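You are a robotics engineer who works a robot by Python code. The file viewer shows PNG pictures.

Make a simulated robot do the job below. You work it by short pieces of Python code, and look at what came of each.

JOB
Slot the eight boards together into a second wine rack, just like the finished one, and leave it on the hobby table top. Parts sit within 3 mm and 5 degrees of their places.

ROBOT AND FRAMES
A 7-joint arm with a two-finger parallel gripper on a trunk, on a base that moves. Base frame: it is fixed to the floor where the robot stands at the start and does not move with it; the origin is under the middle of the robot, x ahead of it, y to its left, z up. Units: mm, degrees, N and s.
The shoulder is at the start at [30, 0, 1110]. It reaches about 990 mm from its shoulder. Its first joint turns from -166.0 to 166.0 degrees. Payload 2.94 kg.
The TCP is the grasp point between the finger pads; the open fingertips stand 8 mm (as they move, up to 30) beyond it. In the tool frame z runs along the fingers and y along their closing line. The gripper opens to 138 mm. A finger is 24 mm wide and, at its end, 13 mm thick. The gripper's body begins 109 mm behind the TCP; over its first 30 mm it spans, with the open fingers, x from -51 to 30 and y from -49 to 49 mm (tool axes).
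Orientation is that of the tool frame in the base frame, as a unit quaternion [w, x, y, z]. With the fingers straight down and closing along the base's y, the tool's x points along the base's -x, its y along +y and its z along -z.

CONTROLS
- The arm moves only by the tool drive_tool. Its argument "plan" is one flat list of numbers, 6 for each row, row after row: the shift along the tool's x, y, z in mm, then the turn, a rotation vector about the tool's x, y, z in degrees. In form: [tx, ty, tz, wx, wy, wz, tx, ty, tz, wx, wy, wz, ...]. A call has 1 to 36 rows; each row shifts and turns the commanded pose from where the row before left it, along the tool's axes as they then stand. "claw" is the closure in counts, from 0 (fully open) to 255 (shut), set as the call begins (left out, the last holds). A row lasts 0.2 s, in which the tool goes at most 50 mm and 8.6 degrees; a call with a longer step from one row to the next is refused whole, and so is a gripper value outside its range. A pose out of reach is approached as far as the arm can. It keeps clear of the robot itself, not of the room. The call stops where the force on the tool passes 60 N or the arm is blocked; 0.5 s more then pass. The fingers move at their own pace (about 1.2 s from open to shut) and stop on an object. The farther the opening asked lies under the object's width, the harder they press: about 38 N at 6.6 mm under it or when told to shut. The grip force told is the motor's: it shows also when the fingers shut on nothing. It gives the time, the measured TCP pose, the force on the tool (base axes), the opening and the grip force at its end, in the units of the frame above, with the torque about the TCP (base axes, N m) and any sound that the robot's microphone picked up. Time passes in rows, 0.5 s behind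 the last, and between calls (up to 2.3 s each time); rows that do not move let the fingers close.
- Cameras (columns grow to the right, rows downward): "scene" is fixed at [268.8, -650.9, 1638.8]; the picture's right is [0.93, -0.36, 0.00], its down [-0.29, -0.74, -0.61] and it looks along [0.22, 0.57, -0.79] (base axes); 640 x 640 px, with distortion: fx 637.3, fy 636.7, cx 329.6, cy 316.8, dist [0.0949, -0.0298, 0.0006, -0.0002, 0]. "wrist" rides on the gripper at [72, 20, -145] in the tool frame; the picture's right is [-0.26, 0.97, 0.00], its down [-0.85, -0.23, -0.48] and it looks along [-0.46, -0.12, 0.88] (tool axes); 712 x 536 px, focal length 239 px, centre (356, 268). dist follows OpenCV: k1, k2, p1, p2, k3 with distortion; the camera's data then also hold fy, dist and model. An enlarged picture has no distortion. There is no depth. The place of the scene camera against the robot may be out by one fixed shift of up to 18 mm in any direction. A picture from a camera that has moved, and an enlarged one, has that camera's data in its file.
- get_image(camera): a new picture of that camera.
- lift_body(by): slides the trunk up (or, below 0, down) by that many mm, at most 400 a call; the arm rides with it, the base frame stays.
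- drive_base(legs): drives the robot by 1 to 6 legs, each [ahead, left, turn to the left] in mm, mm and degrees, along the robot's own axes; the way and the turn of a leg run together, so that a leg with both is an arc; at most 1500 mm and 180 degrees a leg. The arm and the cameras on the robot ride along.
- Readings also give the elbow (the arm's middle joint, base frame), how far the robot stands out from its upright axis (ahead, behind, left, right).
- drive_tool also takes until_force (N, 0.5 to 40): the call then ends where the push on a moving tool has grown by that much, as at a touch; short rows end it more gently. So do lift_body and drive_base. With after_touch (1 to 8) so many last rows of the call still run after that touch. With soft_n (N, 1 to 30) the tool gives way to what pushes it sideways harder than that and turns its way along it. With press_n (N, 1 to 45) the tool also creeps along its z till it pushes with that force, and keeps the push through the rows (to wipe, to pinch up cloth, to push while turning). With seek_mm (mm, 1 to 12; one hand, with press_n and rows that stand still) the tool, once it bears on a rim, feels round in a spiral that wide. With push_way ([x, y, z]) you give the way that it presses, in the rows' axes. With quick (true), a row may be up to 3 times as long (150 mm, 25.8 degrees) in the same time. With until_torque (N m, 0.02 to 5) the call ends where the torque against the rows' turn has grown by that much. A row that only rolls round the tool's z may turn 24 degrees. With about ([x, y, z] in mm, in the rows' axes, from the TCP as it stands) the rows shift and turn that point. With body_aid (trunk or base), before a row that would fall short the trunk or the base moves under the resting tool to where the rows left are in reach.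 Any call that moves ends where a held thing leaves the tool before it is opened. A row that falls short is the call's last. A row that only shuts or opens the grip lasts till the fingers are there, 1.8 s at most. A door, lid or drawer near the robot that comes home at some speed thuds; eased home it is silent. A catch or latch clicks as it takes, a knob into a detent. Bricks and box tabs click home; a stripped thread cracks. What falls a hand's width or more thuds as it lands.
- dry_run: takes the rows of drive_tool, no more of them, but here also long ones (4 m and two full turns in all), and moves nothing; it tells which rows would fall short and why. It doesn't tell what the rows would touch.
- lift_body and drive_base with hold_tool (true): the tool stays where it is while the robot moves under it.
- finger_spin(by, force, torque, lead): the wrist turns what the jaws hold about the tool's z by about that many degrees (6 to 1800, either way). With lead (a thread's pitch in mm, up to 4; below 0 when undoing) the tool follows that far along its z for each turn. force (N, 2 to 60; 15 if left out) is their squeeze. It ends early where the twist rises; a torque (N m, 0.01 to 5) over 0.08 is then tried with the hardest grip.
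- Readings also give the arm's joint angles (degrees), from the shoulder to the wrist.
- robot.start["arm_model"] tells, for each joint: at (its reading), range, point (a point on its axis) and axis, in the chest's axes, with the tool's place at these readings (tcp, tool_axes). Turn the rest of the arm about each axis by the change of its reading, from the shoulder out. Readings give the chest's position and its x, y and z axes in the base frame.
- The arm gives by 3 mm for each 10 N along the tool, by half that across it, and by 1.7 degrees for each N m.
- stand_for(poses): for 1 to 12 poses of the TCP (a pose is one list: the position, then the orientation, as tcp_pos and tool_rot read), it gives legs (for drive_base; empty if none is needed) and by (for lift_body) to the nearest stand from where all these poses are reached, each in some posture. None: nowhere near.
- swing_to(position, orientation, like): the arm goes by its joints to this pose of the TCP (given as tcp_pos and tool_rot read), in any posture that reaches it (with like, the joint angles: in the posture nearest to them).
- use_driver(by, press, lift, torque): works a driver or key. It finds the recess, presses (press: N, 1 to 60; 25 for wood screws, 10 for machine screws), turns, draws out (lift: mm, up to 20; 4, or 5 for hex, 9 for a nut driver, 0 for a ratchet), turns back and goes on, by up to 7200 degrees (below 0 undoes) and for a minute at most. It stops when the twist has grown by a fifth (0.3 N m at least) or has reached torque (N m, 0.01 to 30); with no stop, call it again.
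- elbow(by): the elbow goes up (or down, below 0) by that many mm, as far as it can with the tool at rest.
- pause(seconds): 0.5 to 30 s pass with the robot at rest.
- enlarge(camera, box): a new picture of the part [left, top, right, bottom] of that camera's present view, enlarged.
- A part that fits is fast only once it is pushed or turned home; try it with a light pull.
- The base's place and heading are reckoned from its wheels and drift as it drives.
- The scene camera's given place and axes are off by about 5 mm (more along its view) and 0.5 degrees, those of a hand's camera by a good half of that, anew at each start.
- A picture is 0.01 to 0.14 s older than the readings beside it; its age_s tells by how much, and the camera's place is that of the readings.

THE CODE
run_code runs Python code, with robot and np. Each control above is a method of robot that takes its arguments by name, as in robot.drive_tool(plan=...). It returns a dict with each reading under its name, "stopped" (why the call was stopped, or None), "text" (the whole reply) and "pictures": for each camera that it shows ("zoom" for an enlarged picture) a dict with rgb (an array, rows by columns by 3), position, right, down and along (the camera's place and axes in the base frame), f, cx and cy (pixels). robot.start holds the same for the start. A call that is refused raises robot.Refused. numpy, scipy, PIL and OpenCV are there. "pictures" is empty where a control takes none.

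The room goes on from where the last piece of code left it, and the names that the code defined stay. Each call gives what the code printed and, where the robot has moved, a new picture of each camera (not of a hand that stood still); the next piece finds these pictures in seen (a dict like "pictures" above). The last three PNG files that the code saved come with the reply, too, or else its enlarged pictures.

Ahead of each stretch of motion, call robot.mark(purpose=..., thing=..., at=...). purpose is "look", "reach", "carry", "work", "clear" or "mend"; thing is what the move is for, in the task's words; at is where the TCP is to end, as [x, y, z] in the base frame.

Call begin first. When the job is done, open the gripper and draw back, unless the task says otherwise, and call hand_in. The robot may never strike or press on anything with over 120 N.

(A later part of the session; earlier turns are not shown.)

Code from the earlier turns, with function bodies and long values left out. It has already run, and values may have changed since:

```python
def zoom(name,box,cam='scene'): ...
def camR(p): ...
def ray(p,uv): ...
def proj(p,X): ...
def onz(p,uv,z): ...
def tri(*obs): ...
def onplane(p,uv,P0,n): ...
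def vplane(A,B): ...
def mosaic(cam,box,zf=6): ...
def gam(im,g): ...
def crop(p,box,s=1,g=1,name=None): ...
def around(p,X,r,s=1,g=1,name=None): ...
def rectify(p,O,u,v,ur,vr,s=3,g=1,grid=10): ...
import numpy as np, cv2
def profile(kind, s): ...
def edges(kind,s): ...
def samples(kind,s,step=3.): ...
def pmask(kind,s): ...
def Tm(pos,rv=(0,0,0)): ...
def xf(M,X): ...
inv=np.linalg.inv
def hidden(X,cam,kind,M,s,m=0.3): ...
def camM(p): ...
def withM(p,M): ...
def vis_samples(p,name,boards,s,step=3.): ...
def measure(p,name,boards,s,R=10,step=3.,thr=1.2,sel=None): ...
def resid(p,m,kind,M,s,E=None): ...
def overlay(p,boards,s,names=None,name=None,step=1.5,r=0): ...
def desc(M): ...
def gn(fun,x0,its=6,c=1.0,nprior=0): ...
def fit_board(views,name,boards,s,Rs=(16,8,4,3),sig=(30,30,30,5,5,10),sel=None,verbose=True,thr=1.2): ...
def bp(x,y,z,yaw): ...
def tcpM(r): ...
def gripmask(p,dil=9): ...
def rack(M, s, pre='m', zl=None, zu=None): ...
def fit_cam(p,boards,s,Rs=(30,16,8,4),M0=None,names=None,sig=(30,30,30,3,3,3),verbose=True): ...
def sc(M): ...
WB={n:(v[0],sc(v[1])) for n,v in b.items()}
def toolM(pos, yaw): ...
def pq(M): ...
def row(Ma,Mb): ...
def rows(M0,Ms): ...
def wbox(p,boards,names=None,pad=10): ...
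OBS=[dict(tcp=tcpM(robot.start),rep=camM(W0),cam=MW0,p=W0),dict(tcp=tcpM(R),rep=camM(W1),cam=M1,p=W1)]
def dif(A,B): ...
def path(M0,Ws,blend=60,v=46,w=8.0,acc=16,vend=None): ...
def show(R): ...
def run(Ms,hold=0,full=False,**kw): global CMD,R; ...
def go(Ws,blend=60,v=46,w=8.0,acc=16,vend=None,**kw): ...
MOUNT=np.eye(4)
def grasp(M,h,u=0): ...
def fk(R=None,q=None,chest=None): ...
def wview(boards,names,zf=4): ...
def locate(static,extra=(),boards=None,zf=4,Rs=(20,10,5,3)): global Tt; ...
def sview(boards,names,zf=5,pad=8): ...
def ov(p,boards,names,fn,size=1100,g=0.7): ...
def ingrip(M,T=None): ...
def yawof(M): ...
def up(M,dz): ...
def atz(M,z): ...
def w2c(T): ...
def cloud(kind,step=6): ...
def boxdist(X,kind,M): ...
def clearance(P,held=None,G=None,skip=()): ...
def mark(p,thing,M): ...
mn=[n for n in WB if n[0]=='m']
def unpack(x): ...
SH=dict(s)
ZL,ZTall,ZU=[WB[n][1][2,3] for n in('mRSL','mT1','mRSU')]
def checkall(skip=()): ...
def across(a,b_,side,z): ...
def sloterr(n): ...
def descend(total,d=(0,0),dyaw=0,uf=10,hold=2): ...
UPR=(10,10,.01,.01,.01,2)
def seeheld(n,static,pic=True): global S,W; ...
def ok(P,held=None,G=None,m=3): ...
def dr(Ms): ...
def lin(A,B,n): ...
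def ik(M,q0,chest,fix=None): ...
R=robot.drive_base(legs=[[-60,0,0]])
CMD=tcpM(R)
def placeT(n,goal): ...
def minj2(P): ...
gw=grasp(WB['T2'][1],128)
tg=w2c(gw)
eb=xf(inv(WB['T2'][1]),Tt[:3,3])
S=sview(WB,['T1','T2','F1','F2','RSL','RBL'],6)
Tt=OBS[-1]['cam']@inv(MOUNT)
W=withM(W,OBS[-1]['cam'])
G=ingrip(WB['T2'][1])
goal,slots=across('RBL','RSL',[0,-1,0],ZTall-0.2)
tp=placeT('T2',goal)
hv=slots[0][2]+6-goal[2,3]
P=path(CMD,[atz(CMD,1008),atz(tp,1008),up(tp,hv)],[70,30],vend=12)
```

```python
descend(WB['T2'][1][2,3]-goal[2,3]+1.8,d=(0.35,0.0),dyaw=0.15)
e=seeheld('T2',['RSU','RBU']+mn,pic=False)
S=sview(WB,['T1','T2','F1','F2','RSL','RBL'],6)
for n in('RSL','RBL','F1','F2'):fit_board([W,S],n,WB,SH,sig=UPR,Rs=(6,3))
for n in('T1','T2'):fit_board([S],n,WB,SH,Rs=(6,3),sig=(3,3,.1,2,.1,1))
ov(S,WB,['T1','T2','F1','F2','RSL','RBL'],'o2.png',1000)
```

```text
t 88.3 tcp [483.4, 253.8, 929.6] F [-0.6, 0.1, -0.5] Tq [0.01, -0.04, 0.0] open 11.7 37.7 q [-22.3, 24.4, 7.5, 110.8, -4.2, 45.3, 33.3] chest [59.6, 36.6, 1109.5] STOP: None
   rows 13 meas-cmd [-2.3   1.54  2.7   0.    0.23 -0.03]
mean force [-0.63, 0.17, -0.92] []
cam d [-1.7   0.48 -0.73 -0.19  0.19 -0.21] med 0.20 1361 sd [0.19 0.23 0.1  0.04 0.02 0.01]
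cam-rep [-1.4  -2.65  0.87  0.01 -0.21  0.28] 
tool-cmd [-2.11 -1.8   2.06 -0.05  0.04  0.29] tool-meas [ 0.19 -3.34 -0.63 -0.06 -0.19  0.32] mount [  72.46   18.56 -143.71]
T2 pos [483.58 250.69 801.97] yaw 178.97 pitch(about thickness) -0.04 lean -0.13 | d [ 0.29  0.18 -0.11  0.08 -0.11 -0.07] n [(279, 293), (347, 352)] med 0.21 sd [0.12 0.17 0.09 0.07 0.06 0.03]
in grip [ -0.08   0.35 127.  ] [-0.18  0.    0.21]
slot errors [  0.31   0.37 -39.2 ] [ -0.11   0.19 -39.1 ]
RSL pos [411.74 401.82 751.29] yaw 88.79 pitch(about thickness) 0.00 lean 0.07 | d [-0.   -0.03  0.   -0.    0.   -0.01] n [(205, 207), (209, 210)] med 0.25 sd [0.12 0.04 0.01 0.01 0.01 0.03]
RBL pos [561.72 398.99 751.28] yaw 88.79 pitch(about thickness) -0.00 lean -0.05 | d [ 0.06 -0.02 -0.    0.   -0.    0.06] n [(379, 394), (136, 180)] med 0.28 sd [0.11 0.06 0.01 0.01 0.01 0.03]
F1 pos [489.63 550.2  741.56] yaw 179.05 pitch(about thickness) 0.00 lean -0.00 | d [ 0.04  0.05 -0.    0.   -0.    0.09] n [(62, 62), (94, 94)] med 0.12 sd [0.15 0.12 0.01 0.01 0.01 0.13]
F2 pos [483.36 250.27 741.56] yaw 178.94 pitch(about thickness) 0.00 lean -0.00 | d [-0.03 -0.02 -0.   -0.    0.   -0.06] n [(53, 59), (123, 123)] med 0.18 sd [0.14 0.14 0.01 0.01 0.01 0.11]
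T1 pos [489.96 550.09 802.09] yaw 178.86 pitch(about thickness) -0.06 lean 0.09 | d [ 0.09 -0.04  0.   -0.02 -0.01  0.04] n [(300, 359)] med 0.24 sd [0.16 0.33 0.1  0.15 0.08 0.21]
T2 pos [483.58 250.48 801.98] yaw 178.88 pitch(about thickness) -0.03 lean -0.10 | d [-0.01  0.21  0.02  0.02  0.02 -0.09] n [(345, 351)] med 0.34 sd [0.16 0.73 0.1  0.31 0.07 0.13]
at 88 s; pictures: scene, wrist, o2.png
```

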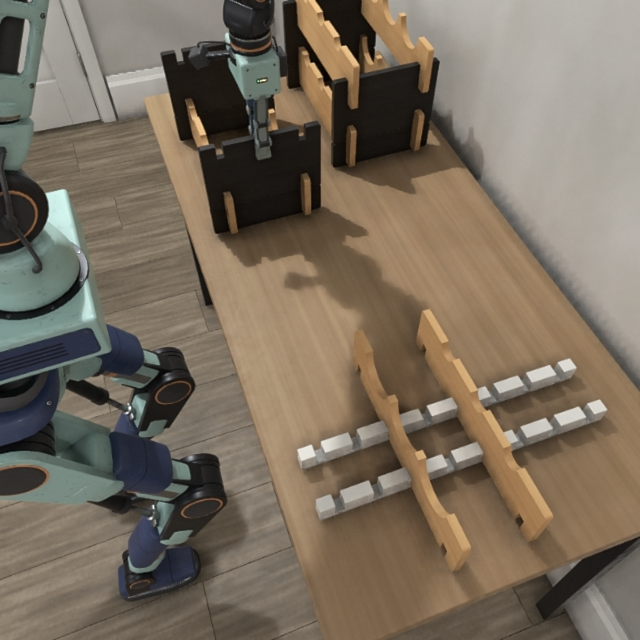

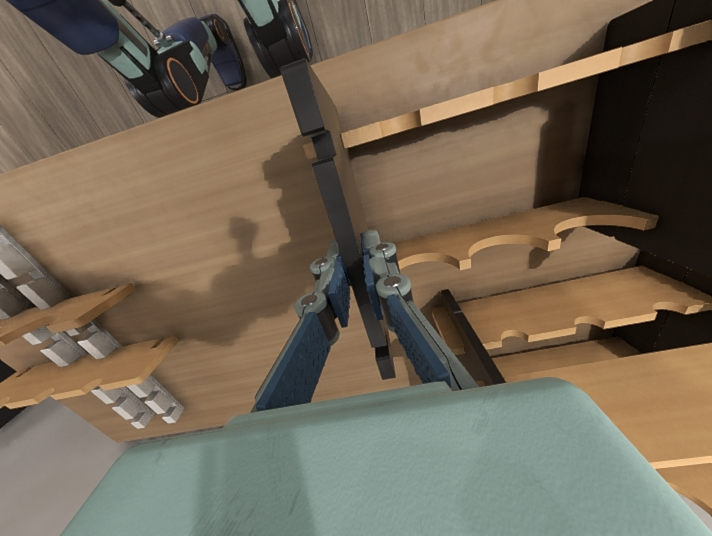

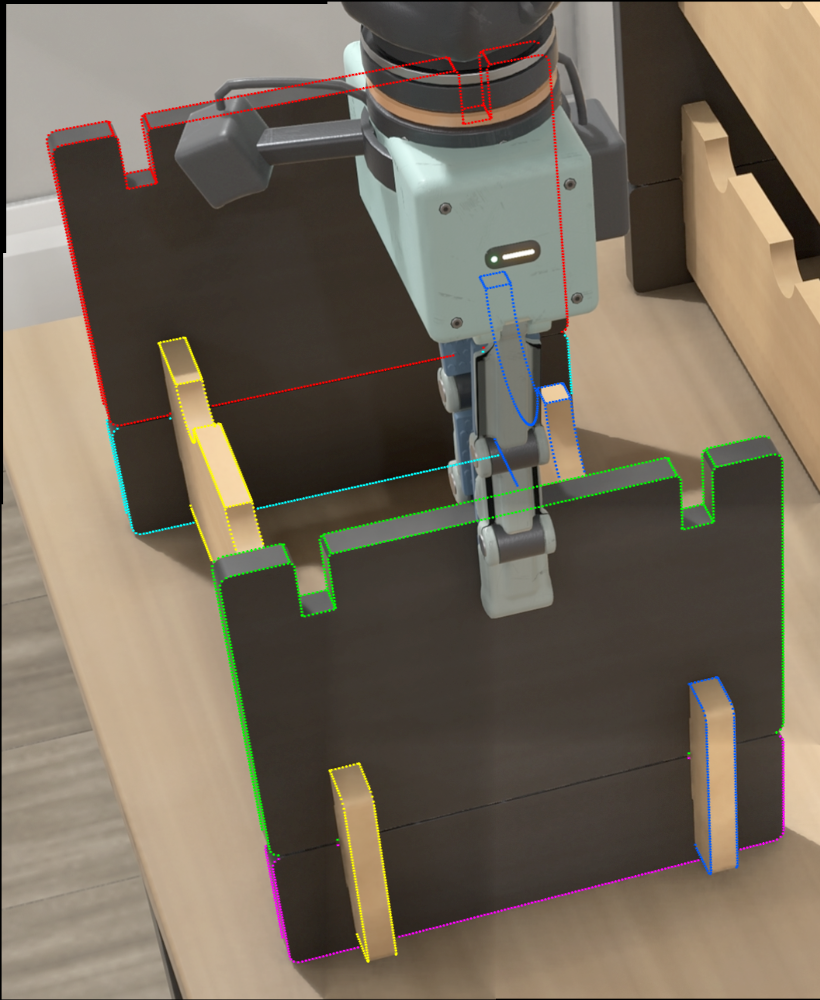

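```python
mark('clear','second tall dark end board',up(CMD,70))
run([],hold=1,claw=196)
OFF=np.array([-2.0,-2.2,0.0]);OFFY=0.3
gw=grasp(WB['RBU'][1],48);tg=w2c(gw)
P=path(CMD,[atz(CMD,1015),atz(tg,915),tg],[40,50])
if ok(P):
    mark('reach','top rail with large scallops',tg);run(P)
    W=locate(['RBU','RSU']);print('grasp error',dif(Tt,gw))
    S=checkall()
```

```text
t 89.1 tcp [484.5, 251.5, 927.8] F [0.3, 0.4, 0.6] Tq [-0.02, -0.03, -0.01] open 31.4 0.0 q [-22.3, 24.5, 7.5, 110.8, -4.3, 45.2, 33.3] chest [59.7, 36.6, 1109.5] STOP: None
   rows 1 meas-cmd [-1.2  -0.76  0.9   0.    0.23 -0.03]
19 every row is in reach
clearance {'T2': (10.1, 1), 'RBU': (10.0, 18), 'RSU': (64.3, 18)} of 19
t 93.4 tcp [508.3, -302.0, 798.2] F [0.0, 0.0, 1.0] Tq [0.02, -0.01, 0.05] open 31.4 0.0 q [27.5, 50.1, -16.2, 92.4, 19.5, 40.2, 38.3] chest [59.5, 36.6, 1109.2] STOP: None
   rows 19 meas-cmd [-2.01  1.55  0.92  0.08 -0.08 -0.02]
cam d [ 0.84 -0.54 -0.13 -0.09  0.1  -0.22] med 0.32 640 sd [0.12 0.11 0.07 0.04 0.04 0.03]
cam-rep [-0.04 -0.73 -0.14 -0.08  0.04  0.24] 
tool-cmd [-1.74 -0.48 -0.27 -0.1  -0.01  0.25] tool-meas [ 0.28 -2.03 -1.19 -0.18  0.07  0.27] mount [  72.73   19.66 -144.17]
grasp error [ 0.26  1.72 -0.27 -0.1  -0.01 -0.05]
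T1 edges found 37/353; T2 edges found 123/169; F1 edges found 53/60; F2 edges found 79/99; RBU edges found 429/459; RSL edges found 132/210; RSU edges found 333/464; RBL hidden
at 93 s; pictures: scene, wrist, o2.png
```

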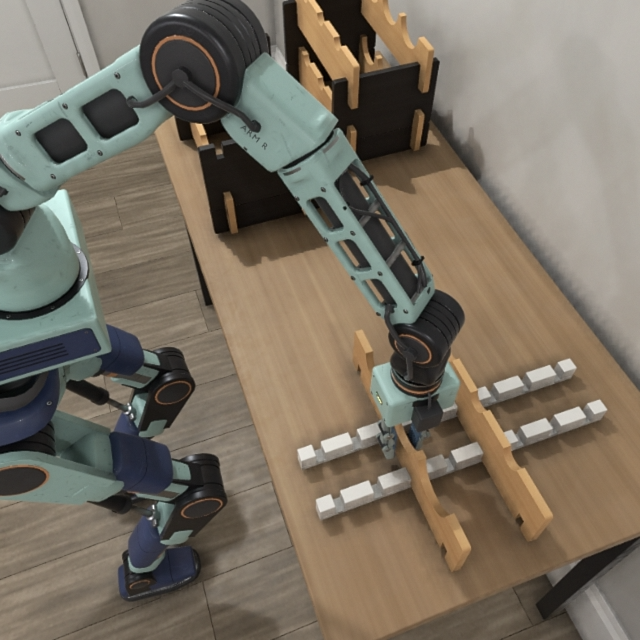

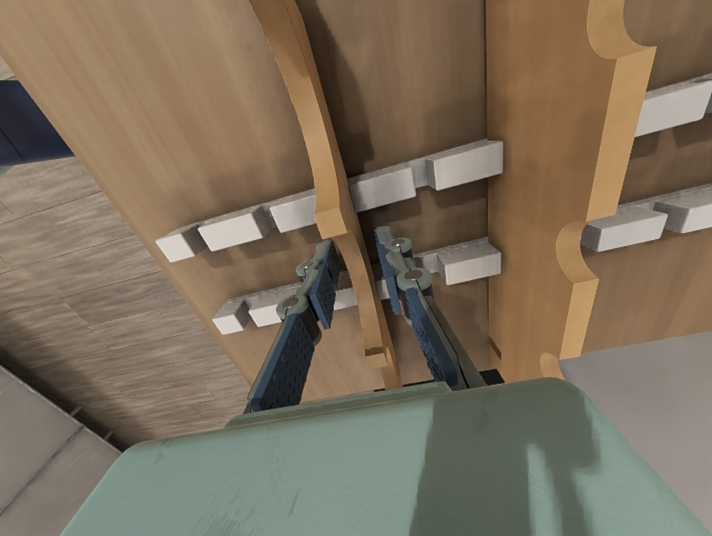

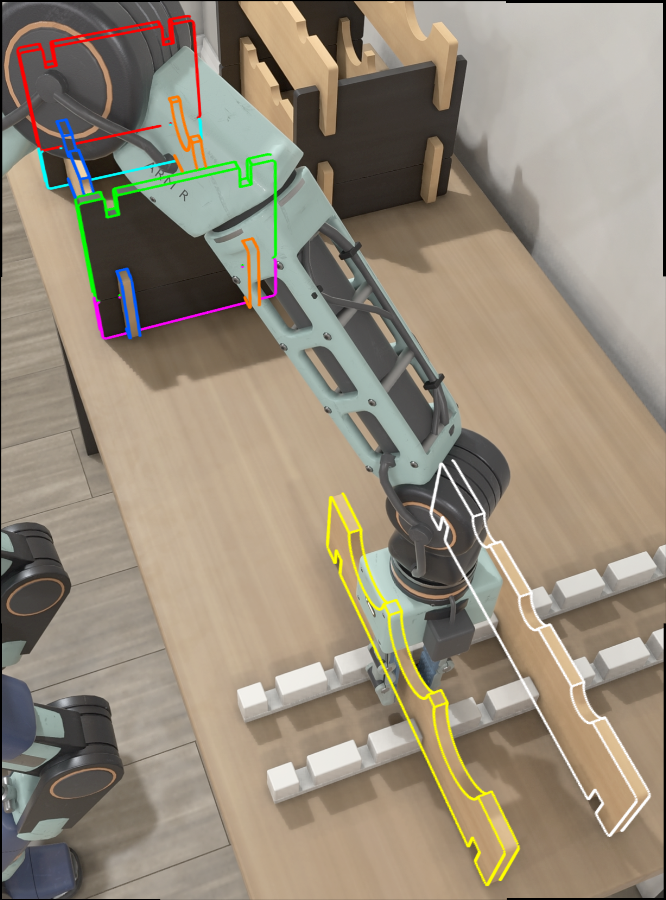

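```python
Tprev=Tt.copy()
run([],hold=1,claw=255)
W=locate(['RSU'],['RBU']);S=sview(WB,['RBU']);print('tool moved',dif(Tt,Tprev))
WB['RBU']=('rBU',fit_board([W,S],'RBU',WB,SH,Rs=(8,4,3)));G=ingrip(WB['RBU'][1])
assert 10<R['opening']<13.5
goal,slots=across('T2','T1',[1,0,0],ZU-0.3)
OFF=np.array([-2.0,-1.9,0.0]);OFFY=0.2
tp=placeT('RBU',goal);hv=slots[0][2]+6.5-goal[2,3]
P=path(CMD,[atz(CMD,890),toolM([548,-20,1026],yawof(tp)),atz(tp,1026),up(tp,hv)],[55,80,28],vend=12)
def seetalls(n):
    global S,goal,slots
    S=sview(WB,['T1','T2',n],6)
    for a in('T1','T2'):WB[a]=('tall',fit_board([W,S],a,WB,SH,Rs=(10,5,3),sig=(3,3,.1,2,.1,1)))
    ov(S,WB,[a for a in WB if a[0]!='m'],'o2.png',1000);ov(W,WB,None,'o1.png',1100)
if ok(P,'RBU',G) and minj2(P)>4:
    clearance(P[:-3],'RBU',G)
    mark('carry','top rail with large scallops',tp);run(P,hold=2);print(R.get('mean force'))
    e=seeheld('RBU',['F1','F2','RBL','RSL']+mn,pic=False)
    seetalls('RBU');goal,slots=across('T2','T1',[1,0,0],ZU-0.3);e=sloterr('RBU')
```

```text
t 94.1 tcp [508.2, -301.9, 798.1] F [-0.7, 0.1, -0.6] Tq [0.05, 0.02, 0.0] open 12.0 37.4 q [27.5, 50.1, -16.2, 92.5, 19.5, 40.2, 38.3] chest [59.7, 36.6, 1109.2] STOP: None
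   rows 1 meas-cmd [-2.11  1.65  0.82  0.08 -0.08 -0.02]
cam d [ 0.43 -0.38 -0.17 -0.07  0.18 -0.18] med 0.16 261 sd [0.24 0.28 0.1  0.07 0.06 0.05]
cam-rep [-0.47 -0.72 -0.03 -0.09 -0.05  0.24] 
tool-cmd [-1.93 -0.41 -0.28 -0.11 -0.11  0.25] tool-meas [ 0.18 -2.06 -1.1  -0.19 -0.03  0.26] mount [  72.73   19.76 -144.17]
tool moved [-0.2   0.06 -0.01 -0.02 -0.09 -0.  ]
RBU pos [ 508.44 -305.79  749.27] yaw 88.74 pitch(about thickness) 0.03 lean -0.10 | d [-0.04 -0.13 -0.01 -0.1   0.03 -0.12] n [(322, 327), (444, 460)] med 0.22 sd [0.13 0.06 0.13 0.05 0.08 0.02]
in grip [-1.73  0.01 47.73] [0.01 0.08 0.07]
slots [558.7  249.03 940.81] [565.17 548.76 940.93] apart 299.80
22 every row is in reach
clearance {'RSU': (64.8, 0), 'T2': (6.7, 21), 'T1': (7.1, 21)} of 22
joint min [-47.1   18.   -16.2   69.67   5.72  41.38  39.  ] max [ 27.5   49.16 -16.2  103.79  18.62  72.21 122.3 ]
clearance {'RSU': (64.8, 0), 'T2': (37.3, 18), 'T1': (37.9, 18)} of 19
t 99.0 tcp [561.1, 402.6, 994.9] F [-0.6, -0.1, -1.2] Tq [-0.01, 0.0, 0.01] open 12.0 37.7 q [-42.7, 40.5, -8.5, 70.9, 5.9, 68.9, 125.6] chest [59.7, 36.7, 1109.2] STOP: None
   rows 24 meas-cmd [-2.77 -0.02 -0.13  0.16 -0.16 -0.09]
[0.09, 0.15, -1.32]
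cam d [ 0.98 -0.87 -0.   -0.08  0.15 -0.25] med 0.24 1605 sd [0.11 0.14 0.07 0.03 0.02 0.02]
cam-rep [ 0.16 -0.54 -0.41 -0.08  0.01  0.29] 
tool-cmd [-1.79 -1.83  0.66 -0.09 -0.1   0.18] tool-meas [ 0.98 -1.81  0.79 -0.25  0.07  0.27] mount [  72.95   20.17 -146.34]
RBU pos [562.12 399.04 948.01] yaw 88.67 pitch(about thickness) -0.02 lean -0.05 | d [ 0.06  0.01  0.05  0.04 -0.03 -0.07] n [(330, 336), (403, 411)] med 0.29 sd [0.19 0.06 0.13 0.06 0.08 0.02]
in grip [-1.67 -0.   47.68] [0.05 0.1  0.14]
slot errors [-0.06  0.06  7.15] [0.43 0.24 7.14]
T1 pos [490.09 550.26 802.09] yaw 178.74 pitch(about thickness) -0.01 lean 0.01 | d [-0.04 -0.21  0.   -0.1   0.03 -0.07] n [(177, 178), (344, 347)] med 0.29 sd [0.1  0.11 0.08 0.06 0.06 0.06]
T2 pos [483.5  250.41 801.98] yaw 178.96 pitch(about thickness) -0.03 lean 0.13 | d [ 0.08  0.28  0.02  0.26  0.01 -0.  ] n [(128, 160), (345, 346)] med 0.27 sd [0.12 0.4  0.07 0.17 0.06 0.08]
slots [558.6  249.36 940.84] [565.14 548.64 940.97] apart 299.34
slot errors [ 0.04 -0.28  7.11] [0.46 0.37 7.1 ]
at 99 s; pictures: scene, wrist, o2.png, o1.png
```

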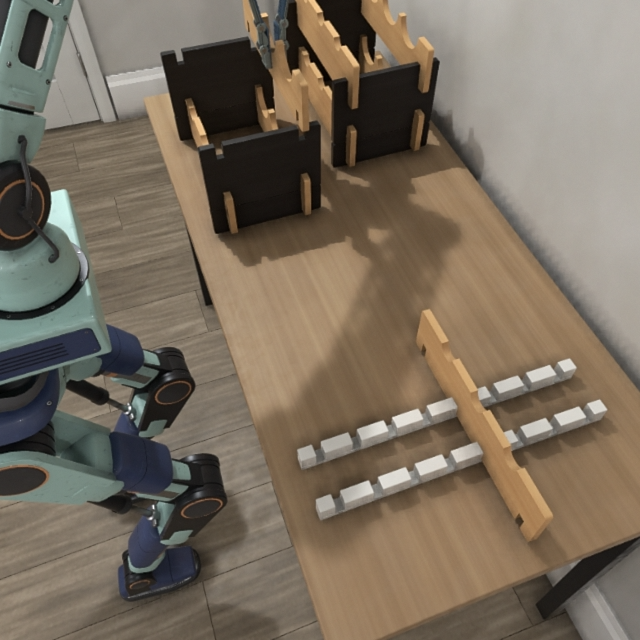

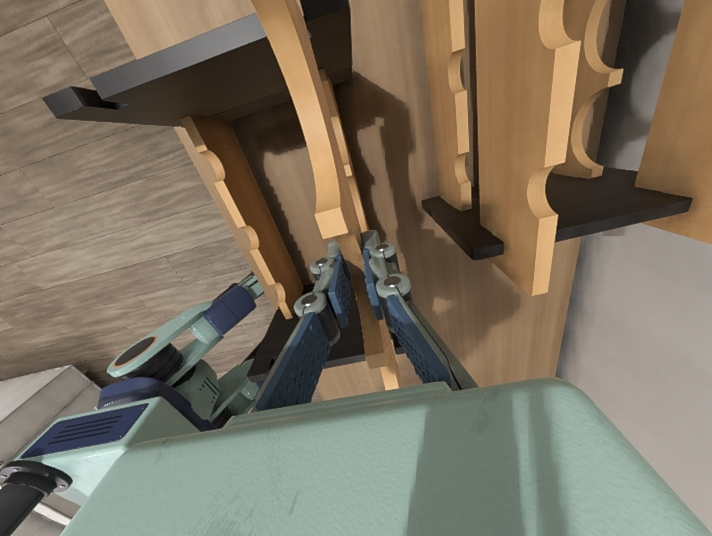

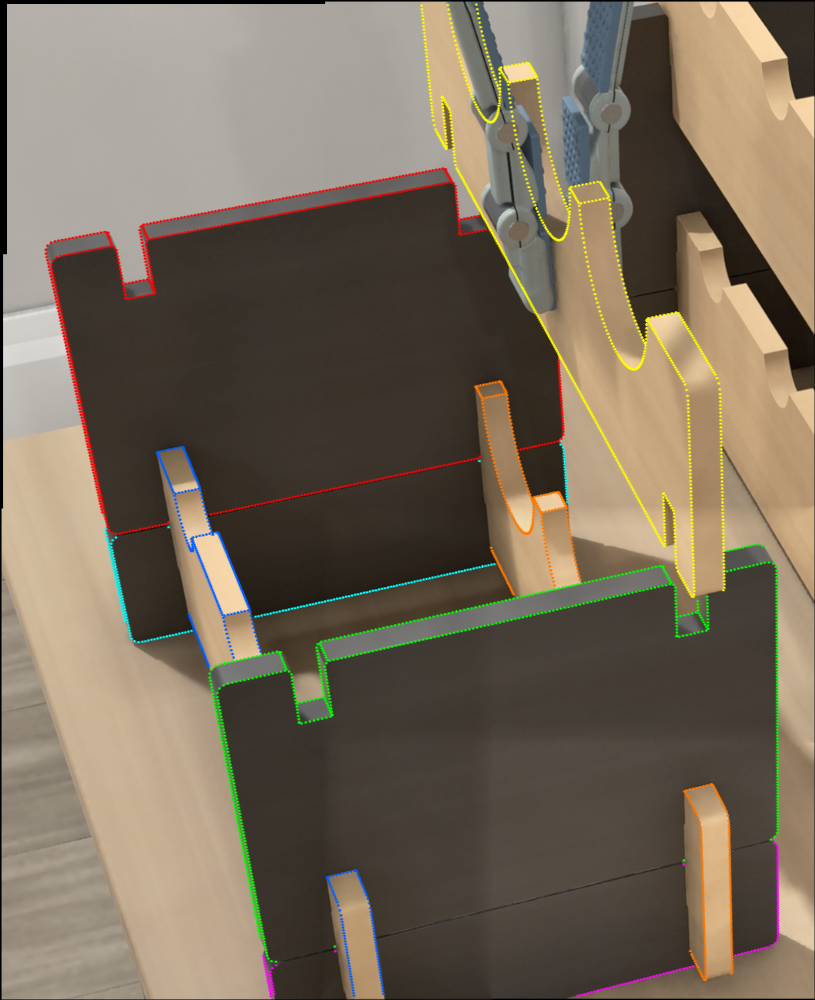

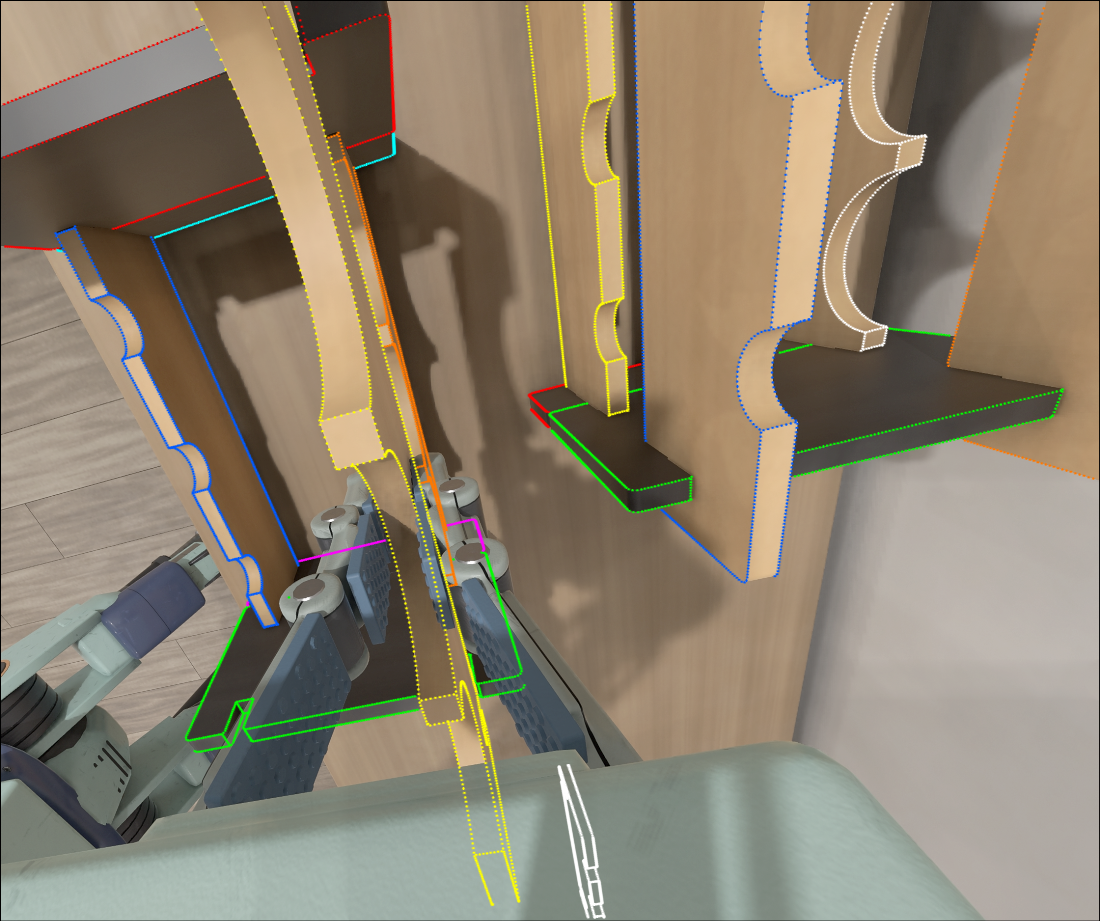

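```python
descend(WB['RBU'][1][2,3]-goal[2,3]+2.0,d=(-0.2,0.0))
e=seeheld('RBU',['F1','F2','RBL','RSL']+mn,pic=False);seetalls('RBU');print('model rail z',ZU)
```

```text
t 102.2 tcp [560.9, 402.1, 940.4] F [1.1, 0.0, 2.3] Tq [-0.03, 0.01, -0.01] open 12.0 37.5 q [-42.8, 43.8, -8.3, 74.8, 6.4, 61.7, 125.1] chest [59.5, 36.5, 1109.3] STOP: None
   rows 15 meas-cmd [-2.77 -0.52  4.11 -0.   -0.16  0.23]
mean force [0.28, 0.15, 2.37] []
cam d [ 1.05 -1.25  0.32 -0.12  0.14 -0.2 ] med 0.24 1199 sd [0.17 0.12 0.06 0.03 0.03 0.02]
cam-rep [ 0.28 -0.39 -0.87 -0.12  0.    0.24] 
tool-cmd [-2.3  -2.24  2.54 -0.09 -0.12  0.27] tool-meas [ 0.48 -1.72 -1.57 -0.09  0.04  0.04] mount [  72.4    19.78 -144.64]
RBU pos [561.38 398.48 891.04] yaw 88.72 pitch(about thickness) 0.08 lean -0.07 | d [-0.09  0.08 -0.07  0.04  0.06 -0.12] n [(292, 295), (330, 339)] med 0.26 sd [0.22 0.06 0.15 0.06 0.1  0.02]
in grip [-1.82 -0.07 47.8 ] [0.05 0.02 0.19]
slot errors [ -0.58  -0.85 -49.6 ] [ -0.4   -0.19 -50.13]
T1 pos [489.92 550.19 802.05] yaw 178.75 pitch(about thickness) -0.00 lean 0.16 | d [ 0.17  0.07 -0.03  0.15  0.01  0.01] n [(102, 103), (329, 333)] med 0.27 sd [0.11 0.09 0.08 0.05 0.06 0.07]
T2 pos [483.02 250.31 802.  ] yaw 178.87 pitch(about thickness) -0.04 lean 0.04 | d [ 0.47  0.1   0.01 -0.09 -0.01 -0.1 ] n [(28, 28), (325, 328)] med 0.28 sd [0.14 0.44 0.1  0.2  0.07 0.11]
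model rail z 891.5743545775725
at 102 s; pictures: scene, wrist, o2.png, o1.png
```

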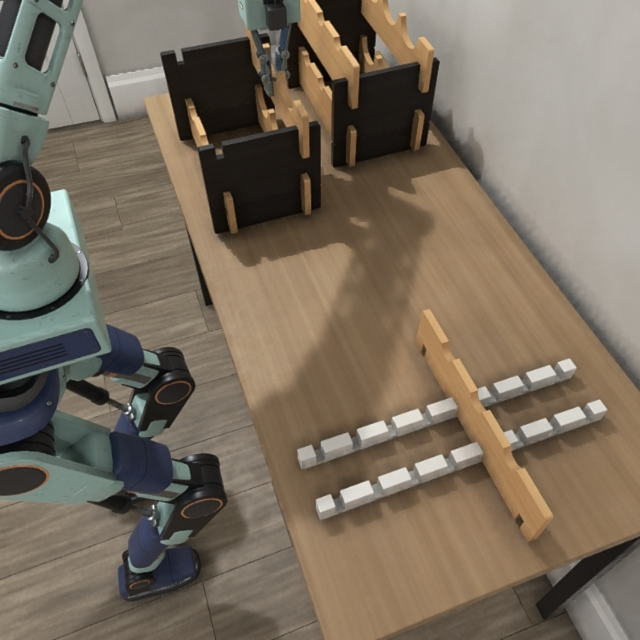

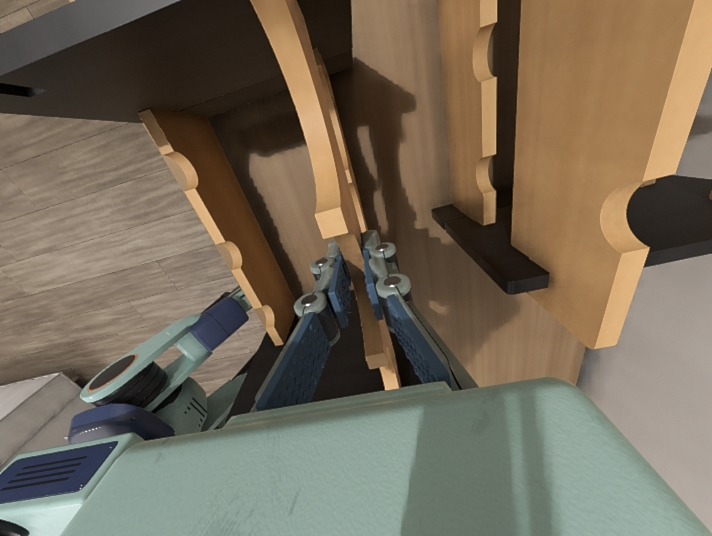

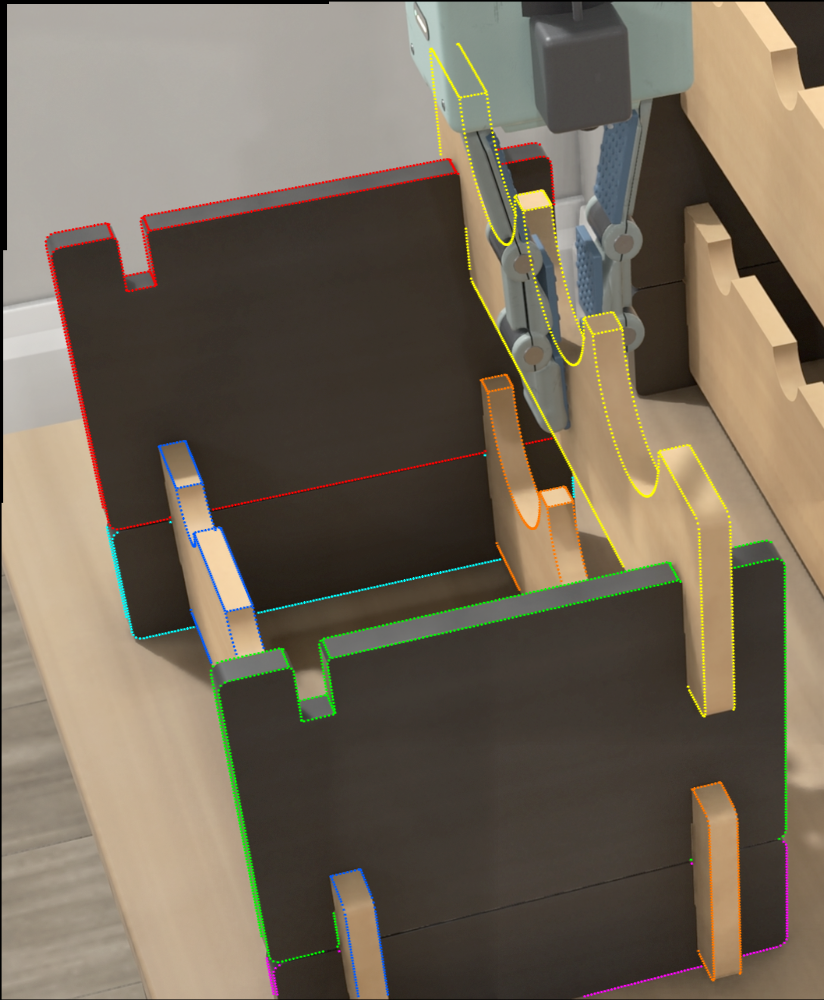

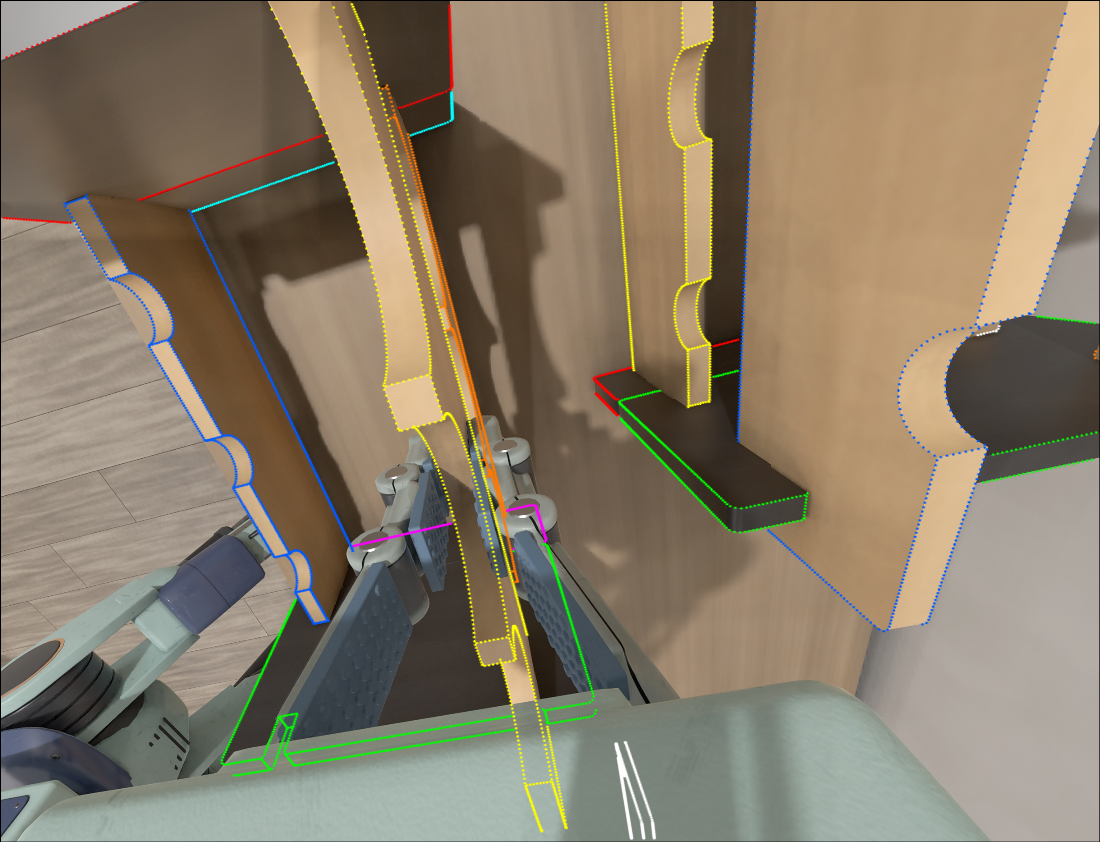

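```python
mark('clear','top rail with large scallops',up(CMD,105))
run([],hold=1,claw=196)
OFF=np.array([-1.5,-1.3,-0.3]);OFFY=0.3
gw=grasp(WB['RSU'][1],68);tg=w2c(gw)
P=path(CMD,[atz(CMD,1045),toolM([572,170,1045],yawof(tg)),atz(tg,915),tg],[45,90,45])
if ok(P):
    mark('reach','top rail with small scallops',tg);run(P)
    W=locate(['RSU']);print('grasp error',dif(Tt,gw))
    S=checkall()
```

```text
t 103.7 tcp [560.9, 402.0, 940.5] F [0.1, 0.7, 0.1] Tq [0.02, 0.04, 0.0] open 32.6 0.0 q [-42.7, 43.7, -8.2, 74.8, 6.4, 61.7, 125.1] chest [59.6, 36.6, 1109.3] STOP: None
   rows 1 meas-cmd [-2.77 -0.62  4.21 -0.08 -0.08  0.23]
23 every row is in reach
clearance {'RBU': (9.6, 2), 'RBL': (69.2, 0), 'mT1': (64.9, 0), 'RSU': (10.4, 20)} of 23
t 108.7 tcp [623.3, -307.8, 817.2] F [0.0, -0.6, 0.1] Tq [0.01, 0.0, 0.01] open 32.6 0.0 q [24.5, 61.1, -15.8, 64.4, 16.7, 56.6, 49.7] chest [59.6, 36.6, 1109.2] STOP: None
   rows 23 meas-cmd [-2.46 -1.04 -0.38  0.08 -0.08  0.3 ]
cam d [ 1.19 -0.13  0.25 -0.17  0.04 -0.27] med 0.10 332 sd [0.21 0.48 0.2  0.18 0.07 0.04]
cam-rep [ 0.14 -1.35 -0.28 -0.14  0.13  0.26] 
tool-cmd [-1.   -2.88  0.04 -0.04  0.07  0.34] tool-meas [ 1.46 -1.84  0.42 -0.12  0.15  0.04] mount [  73.34   21.16 -145.97]
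grasp error [ 0.5  -1.58  0.34 -0.04  0.07  0.04]
T1 edges found 210/278; T2 edges found 77/204; F1 edges found 12/46; F2 edges found 107/122; RBU edges found 144/339; RSL edges found 74/87; RSU edges found 413/439; RBL edges found 86/212;
at 109 s; pictures: scene, wrist, o2.png
```

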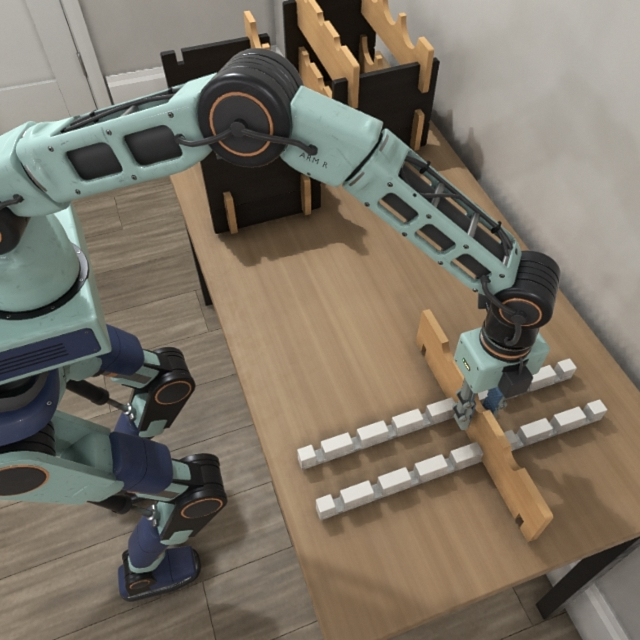

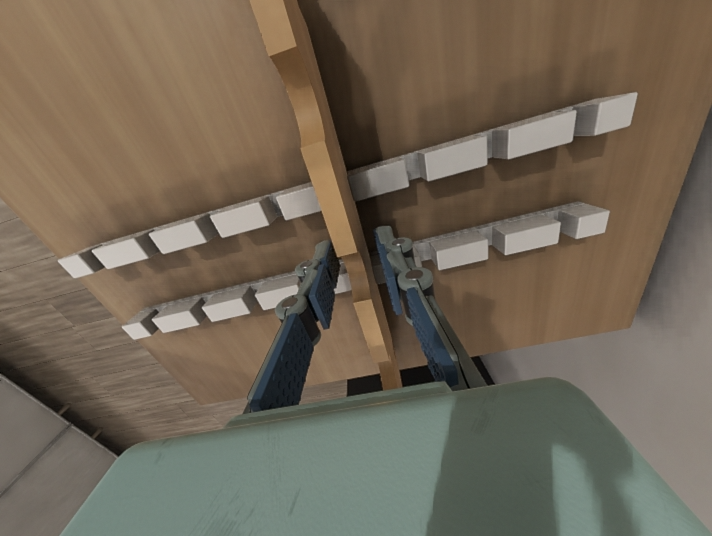

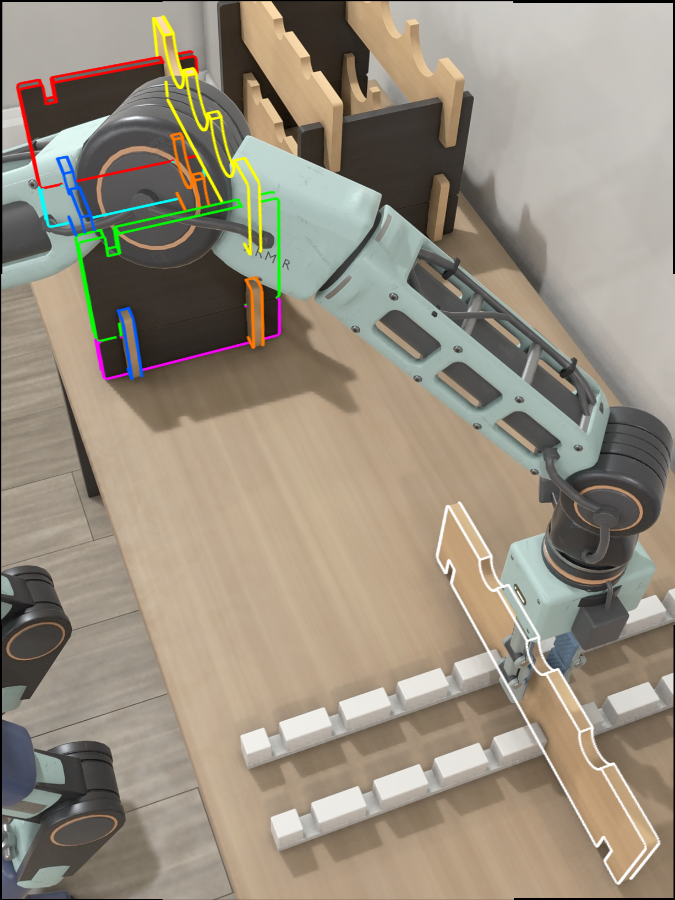

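```python
run([],hold=1,claw=255)
S=sview(WB,['RSU']);WB['RSU']=('rSU',fit_board([S],'RSU',WB,SH,Rs=(8,4,3),sig=(3,3,.1,1,.1,1)))
W=locate(['RSU']);G=ingrip(WB['RSU'][1])
assert 10<R['opening']<13.5
goal,slots=across('T2','T1',[-1,0,0],ZU-0.5)
OFF=np.array([-2.8,-2.1,0.3]);OFFY=0.2
tp=placeT('RSU',goal);hv=slots[0][2]+6.5-goal[2,3]
P=path(CMD,[atz(CMD,905),toolM([515,-40,1040],yawof(tp)),toolM([495,160,1040],yawof(tp)),atz(tp,1040),up(tp,hv)],[55,80,80,22],vend=12)
if ok(P,'RSU',G) and minj2(P)>5 and clearance(P[:-3],'RSU',G)>20:
    mark('carry','top rail with small scallops',tp);run(P,hold=2);print(R.get('mean force'))
    assert np.linalg.norm(np.array(R['tcp_pos'])-CMD[:3,3])<7,R['text']
    e=seeheld('RSU',['F1','F2','RBL','RSL']+mn,pic=False)
    seetalls('RSU');goal,slots=across('T2','T1',[-1,0,0],ZU-0.5);e=sloterr('RSU')
```

```text
t 109.4 tcp [623.2, -307.8, 817.1] F [0.2, 0.8, 0.2] Tq [0.0, 0.0, -0.03] open 11.9 37.6 q [24.5, 61.1, -15.8, 64.4, 16.7, 56.6, 49.6] chest [59.6, 36.6, 1109.2] STOP: None
   rows 1 meas-cmd [-2.56 -1.04 -0.48  0.08 -0.08  0.3 ]
RSU pos [ 624.37 -308.07  749.28] yaw 88.85 pitch(about thickness) 0.00 lean 0.39 | d [-0.01 -0.12  0.    0.39  0.   -0.02] n [(427, 443)] med 0.14 sd [0.13 0.11 0.1  0.08 0.07 0.04]
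cam d [ 1.04 -0.06  0.31 -0.15  0.08 -0.25] med 0.14 273 sd [0.24 0.52 0.21 0.19 0.08 0.04]
cam-rep [-0.03 -1.38 -0.3  -0.13  0.09  0.26] 
tool-cmd [-1.13 -2.92 -0.1  -0.04  0.03  0.36] tool-meas [ 1.43 -1.87  0.38 -0.12  0.11  0.07] mount [  73.34   21.16 -145.97]
in grip [ 1.65 -0.25 68.2 ] [0.36 0.03 0.08]
slots [408.09 251.88 940.94] [414.91 552.22 940.95] apart 300.42
22 every row is in reach
clearance {'RBU': (33.8, 11), 'T2': (6.4, 21), 'T1': (6.8, 21)} of 22
joint min [-60.77  10.34 -15.8   64.54   3.24  57.39  50.08] max [ 24.39  60.1  -15.8  110.08  16.27  63.73 134.32]
clearance {'RBU': (33.8, 11), 'T2': (30.8, 18), 'T1': (31.7, 18)} of 19
t 114.3 tcp [413.8, 403.3, 1017.5] F [-0.6, -0.1, -2.0] Tq [-0.03, 0.03, 0.03] open 11.9 37.4 q [-46.7, 22.1, 2.2, 97.3, -1.0, 60.5, 140.7] chest [59.7, 36.7, 1109.2] STOP: None
   rows 24 meas-cmd [-0.75  0.75  2.16  0.08 -0.08 -0.04]
[0.42, -0.22, -2.12]
cam d [ 1.81 -1.28 -0.63 -0.11  0.05 -0.17] med 0.24 1118 sd [0.37 0.32 0.24 0.04 0.05 0.04]
cam-rep [ 1.14 -0.14 -0.05 -0.1   0.07  0.18] 
tool-cmd [-1.36 -1.48  1.09 -0.05  0.    0.3 ] tool-meas [-0.6  -2.24 -1.06 -0.13  0.09  0.34] mount [  71.77   17.59 -144.27]
RSU pos [412.85 402.66 948.1 ] yaw 88.71 pitch(about thickness) 0.01 lean 0.43 | d [-0.01  0.13 -0.14  0.07 -0.01 -0.09] n [(264, 275), (320, 330)] med 0.31 sd [0.16 0.06 0.14 0.05 0.1  0.02]
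in grip [ 1.64 -0.38 68.34] [0.43 0.04 0.17]
slot errors [1.37 0.81 7.17] [1.32 0.4  7.13]
T1 pos [489.87 550.25 802.04] yaw 178.73 pitch(about thickness) -0.01 lean 0.11 | d [ 0.05 -0.06 -0.01 -0.05 -0.01 -0.03] n [(85, 86), (228, 230)] med 0.25 sd [0.14 0.15 0.08 0.07 0.07 0.11]
T2 pos [483.05 250.54 802.01] yaw 178.83 pitch(about thickness) -0.03 lean -0.04 | d [-0.02 -0.23  0.01 -0.08  0.01 -0.04] n [(121, 126), (308, 309)] med 0.29 sd [0.13 0.58 0.07 0.24 0.06 0.09]
slots [408.11 251.98 940.95] [414.88 552.19 940.95] apart 300.29
slot errors [1.36 0.71 7.17] [1.35 0.43 7.13]
at 114 s; pictures: scene, wrist, o2.png, o1.png
```

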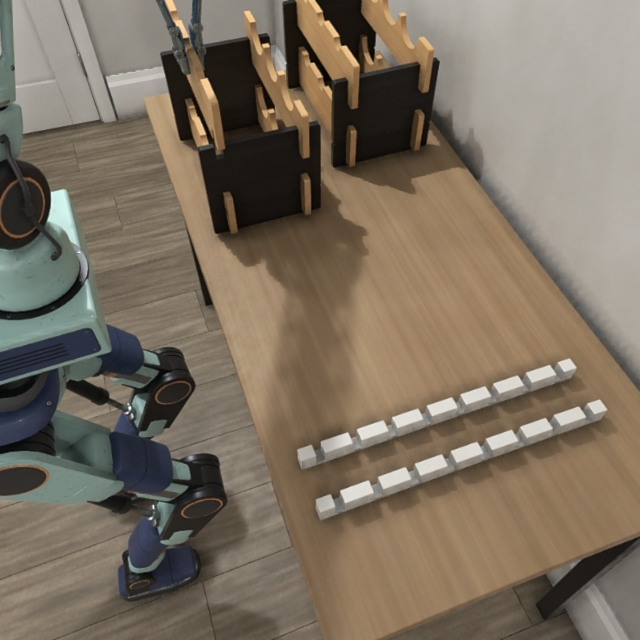

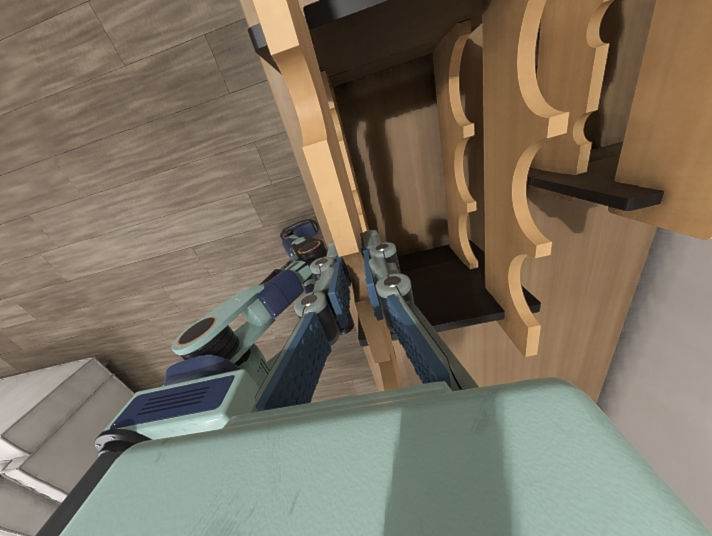

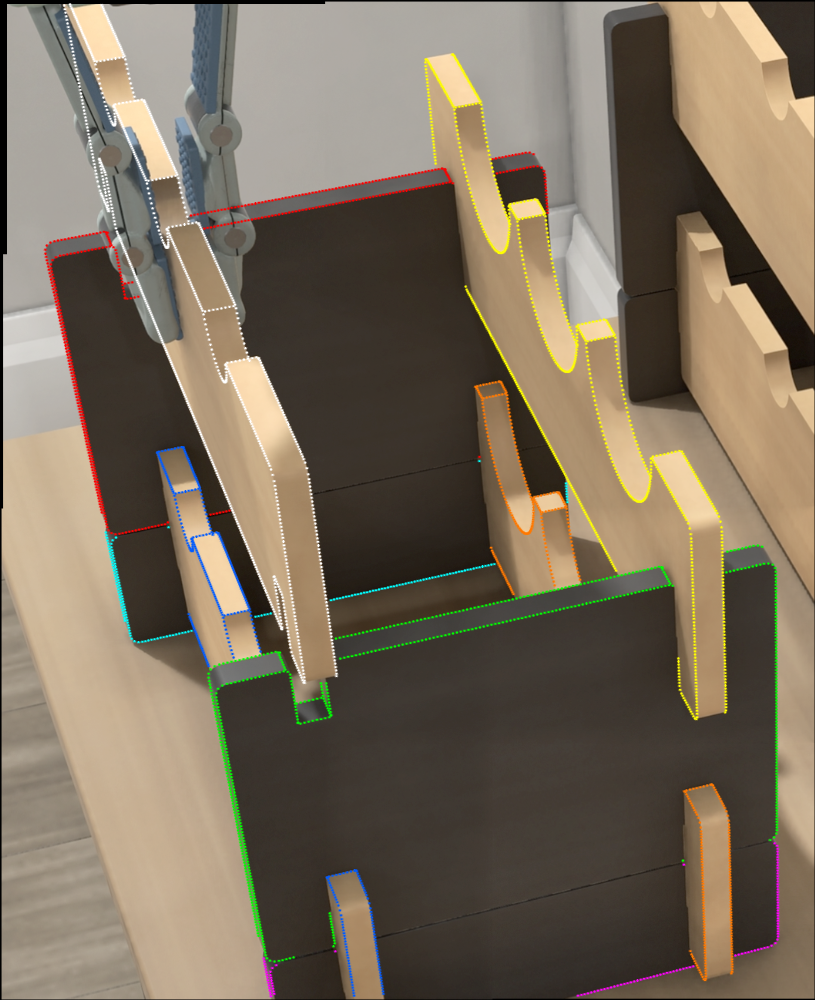

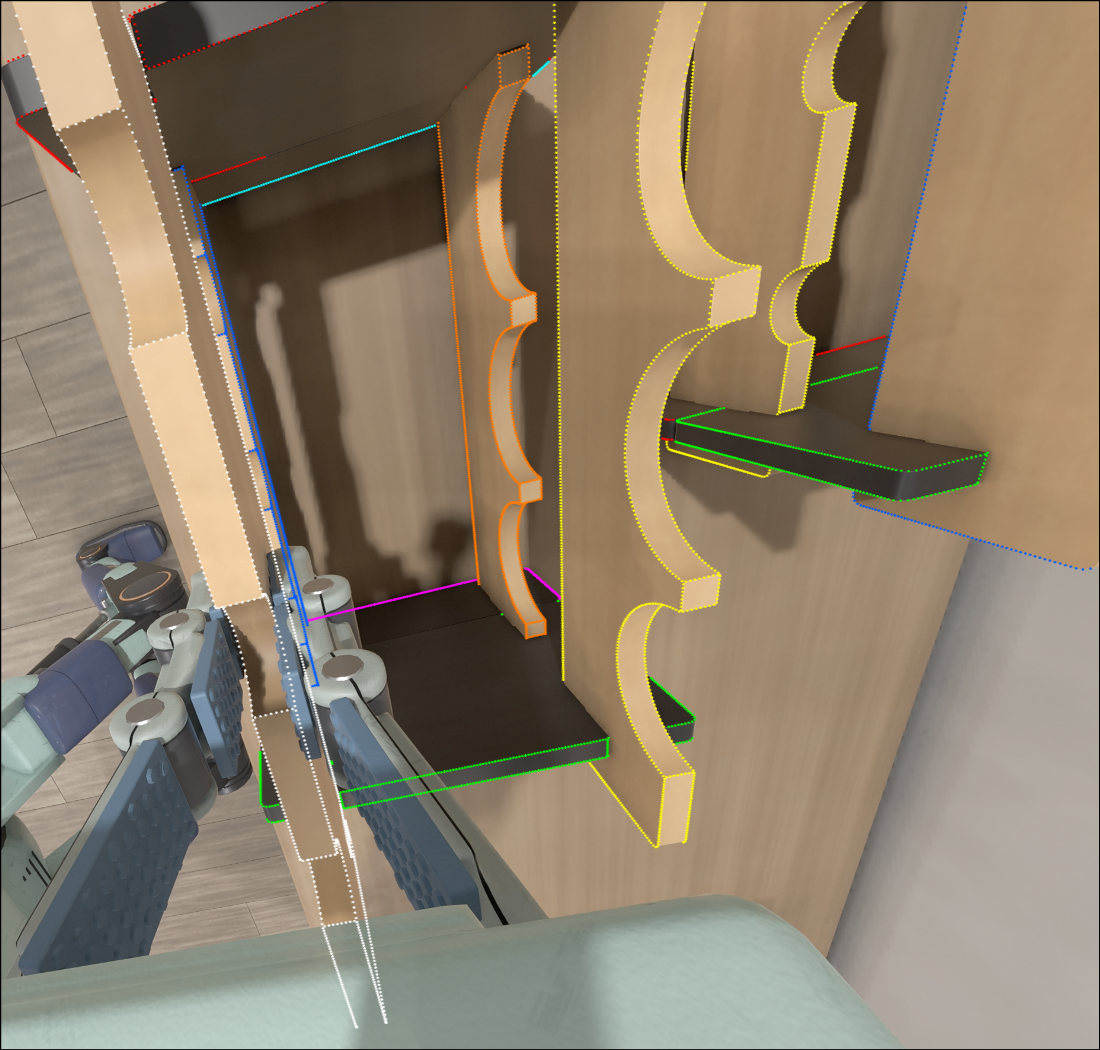

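```python
descend(WB['RSU'][1][2,3]-goal[2,3]+2.0,d=(-1.45,-0.55))
e=seeheld('RSU',['F1','F2','RBL','RSL']+mn,pic=False);seetalls('RSU');print('model rail z',ZU)
```

```text
t 117.5 tcp [412.1, 403.9, 959.3] F [0.5, 0.2, 2.4] Tq [-0.06, -0.06, 0.03] open 11.9 37.6 q [-47.1, 26.1, 2.0, 101.5, -1.2, 52.3, 140.9] chest [59.6, 36.5, 1109.3] STOP: None
   rows 15 meas-cmd [-1.    1.9   2.98  0.08 -0.08  0.12]
mean force [0.33, 0.06, 1.97] []
cam d [ 1.02 -0.41 -0.48 -0.15  0.11 -0.14] med 0.25 942 sd [0.17 0.26 0.18 0.04 0.03 0.03]
cam-rep [ 0.14 -0.73  0.23 -0.16  0.01  0.18] 
tool-cmd [-1.68 -1.48  3.08 -0.06 -0.1   0.34] tool-meas [-0.67 -3.38  0.1  -0.14 -0.02  0.22] mount [  71.24   18.4  -145.17]
RSU pos [411.25 402.07 891.19] yaw 88.69 pitch(about thickness) 0.03 lean 0.30 | d [-0.02  0.08 -0.    0.04  0.   -0.14] n [(217, 231), (266, 276)] med 0.26 sd [0.15 0.09 0.14 0.06 0.1  0.02]
in grip [ 1.63 -0.33 68.2 ] [0.4  0.03 0.23]
slot errors [ -0.28   0.13 -49.67] [ -0.21  -0.16 -49.84]
T1 pos [489.77 550.51 802.03] yaw 178.66 pitch(about thickness) 0.02 lean -0.03 | d [ 0.1  -0.25 -0.01 -0.15  0.02 -0.07] n [(26, 27), (215, 215)] med 0.17 sd [0.13 0.42 0.1  0.21 0.07 0.14]
T2 pos [483.02 250.56 802.  ] yaw 178.82 pitch(about thickness) -0.01 lean 0.01 | d [ 0.04 -0.01 -0.    0.05  0.02 -0.  ] n [(146, 154), (281, 282)] med 0.29 sd [0.1  0.41 0.06 0.18 0.05 0.08]
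model rail z 891.5743545775725
at 118 s; pictures: scene, wrist, o2.png, o1.png
```

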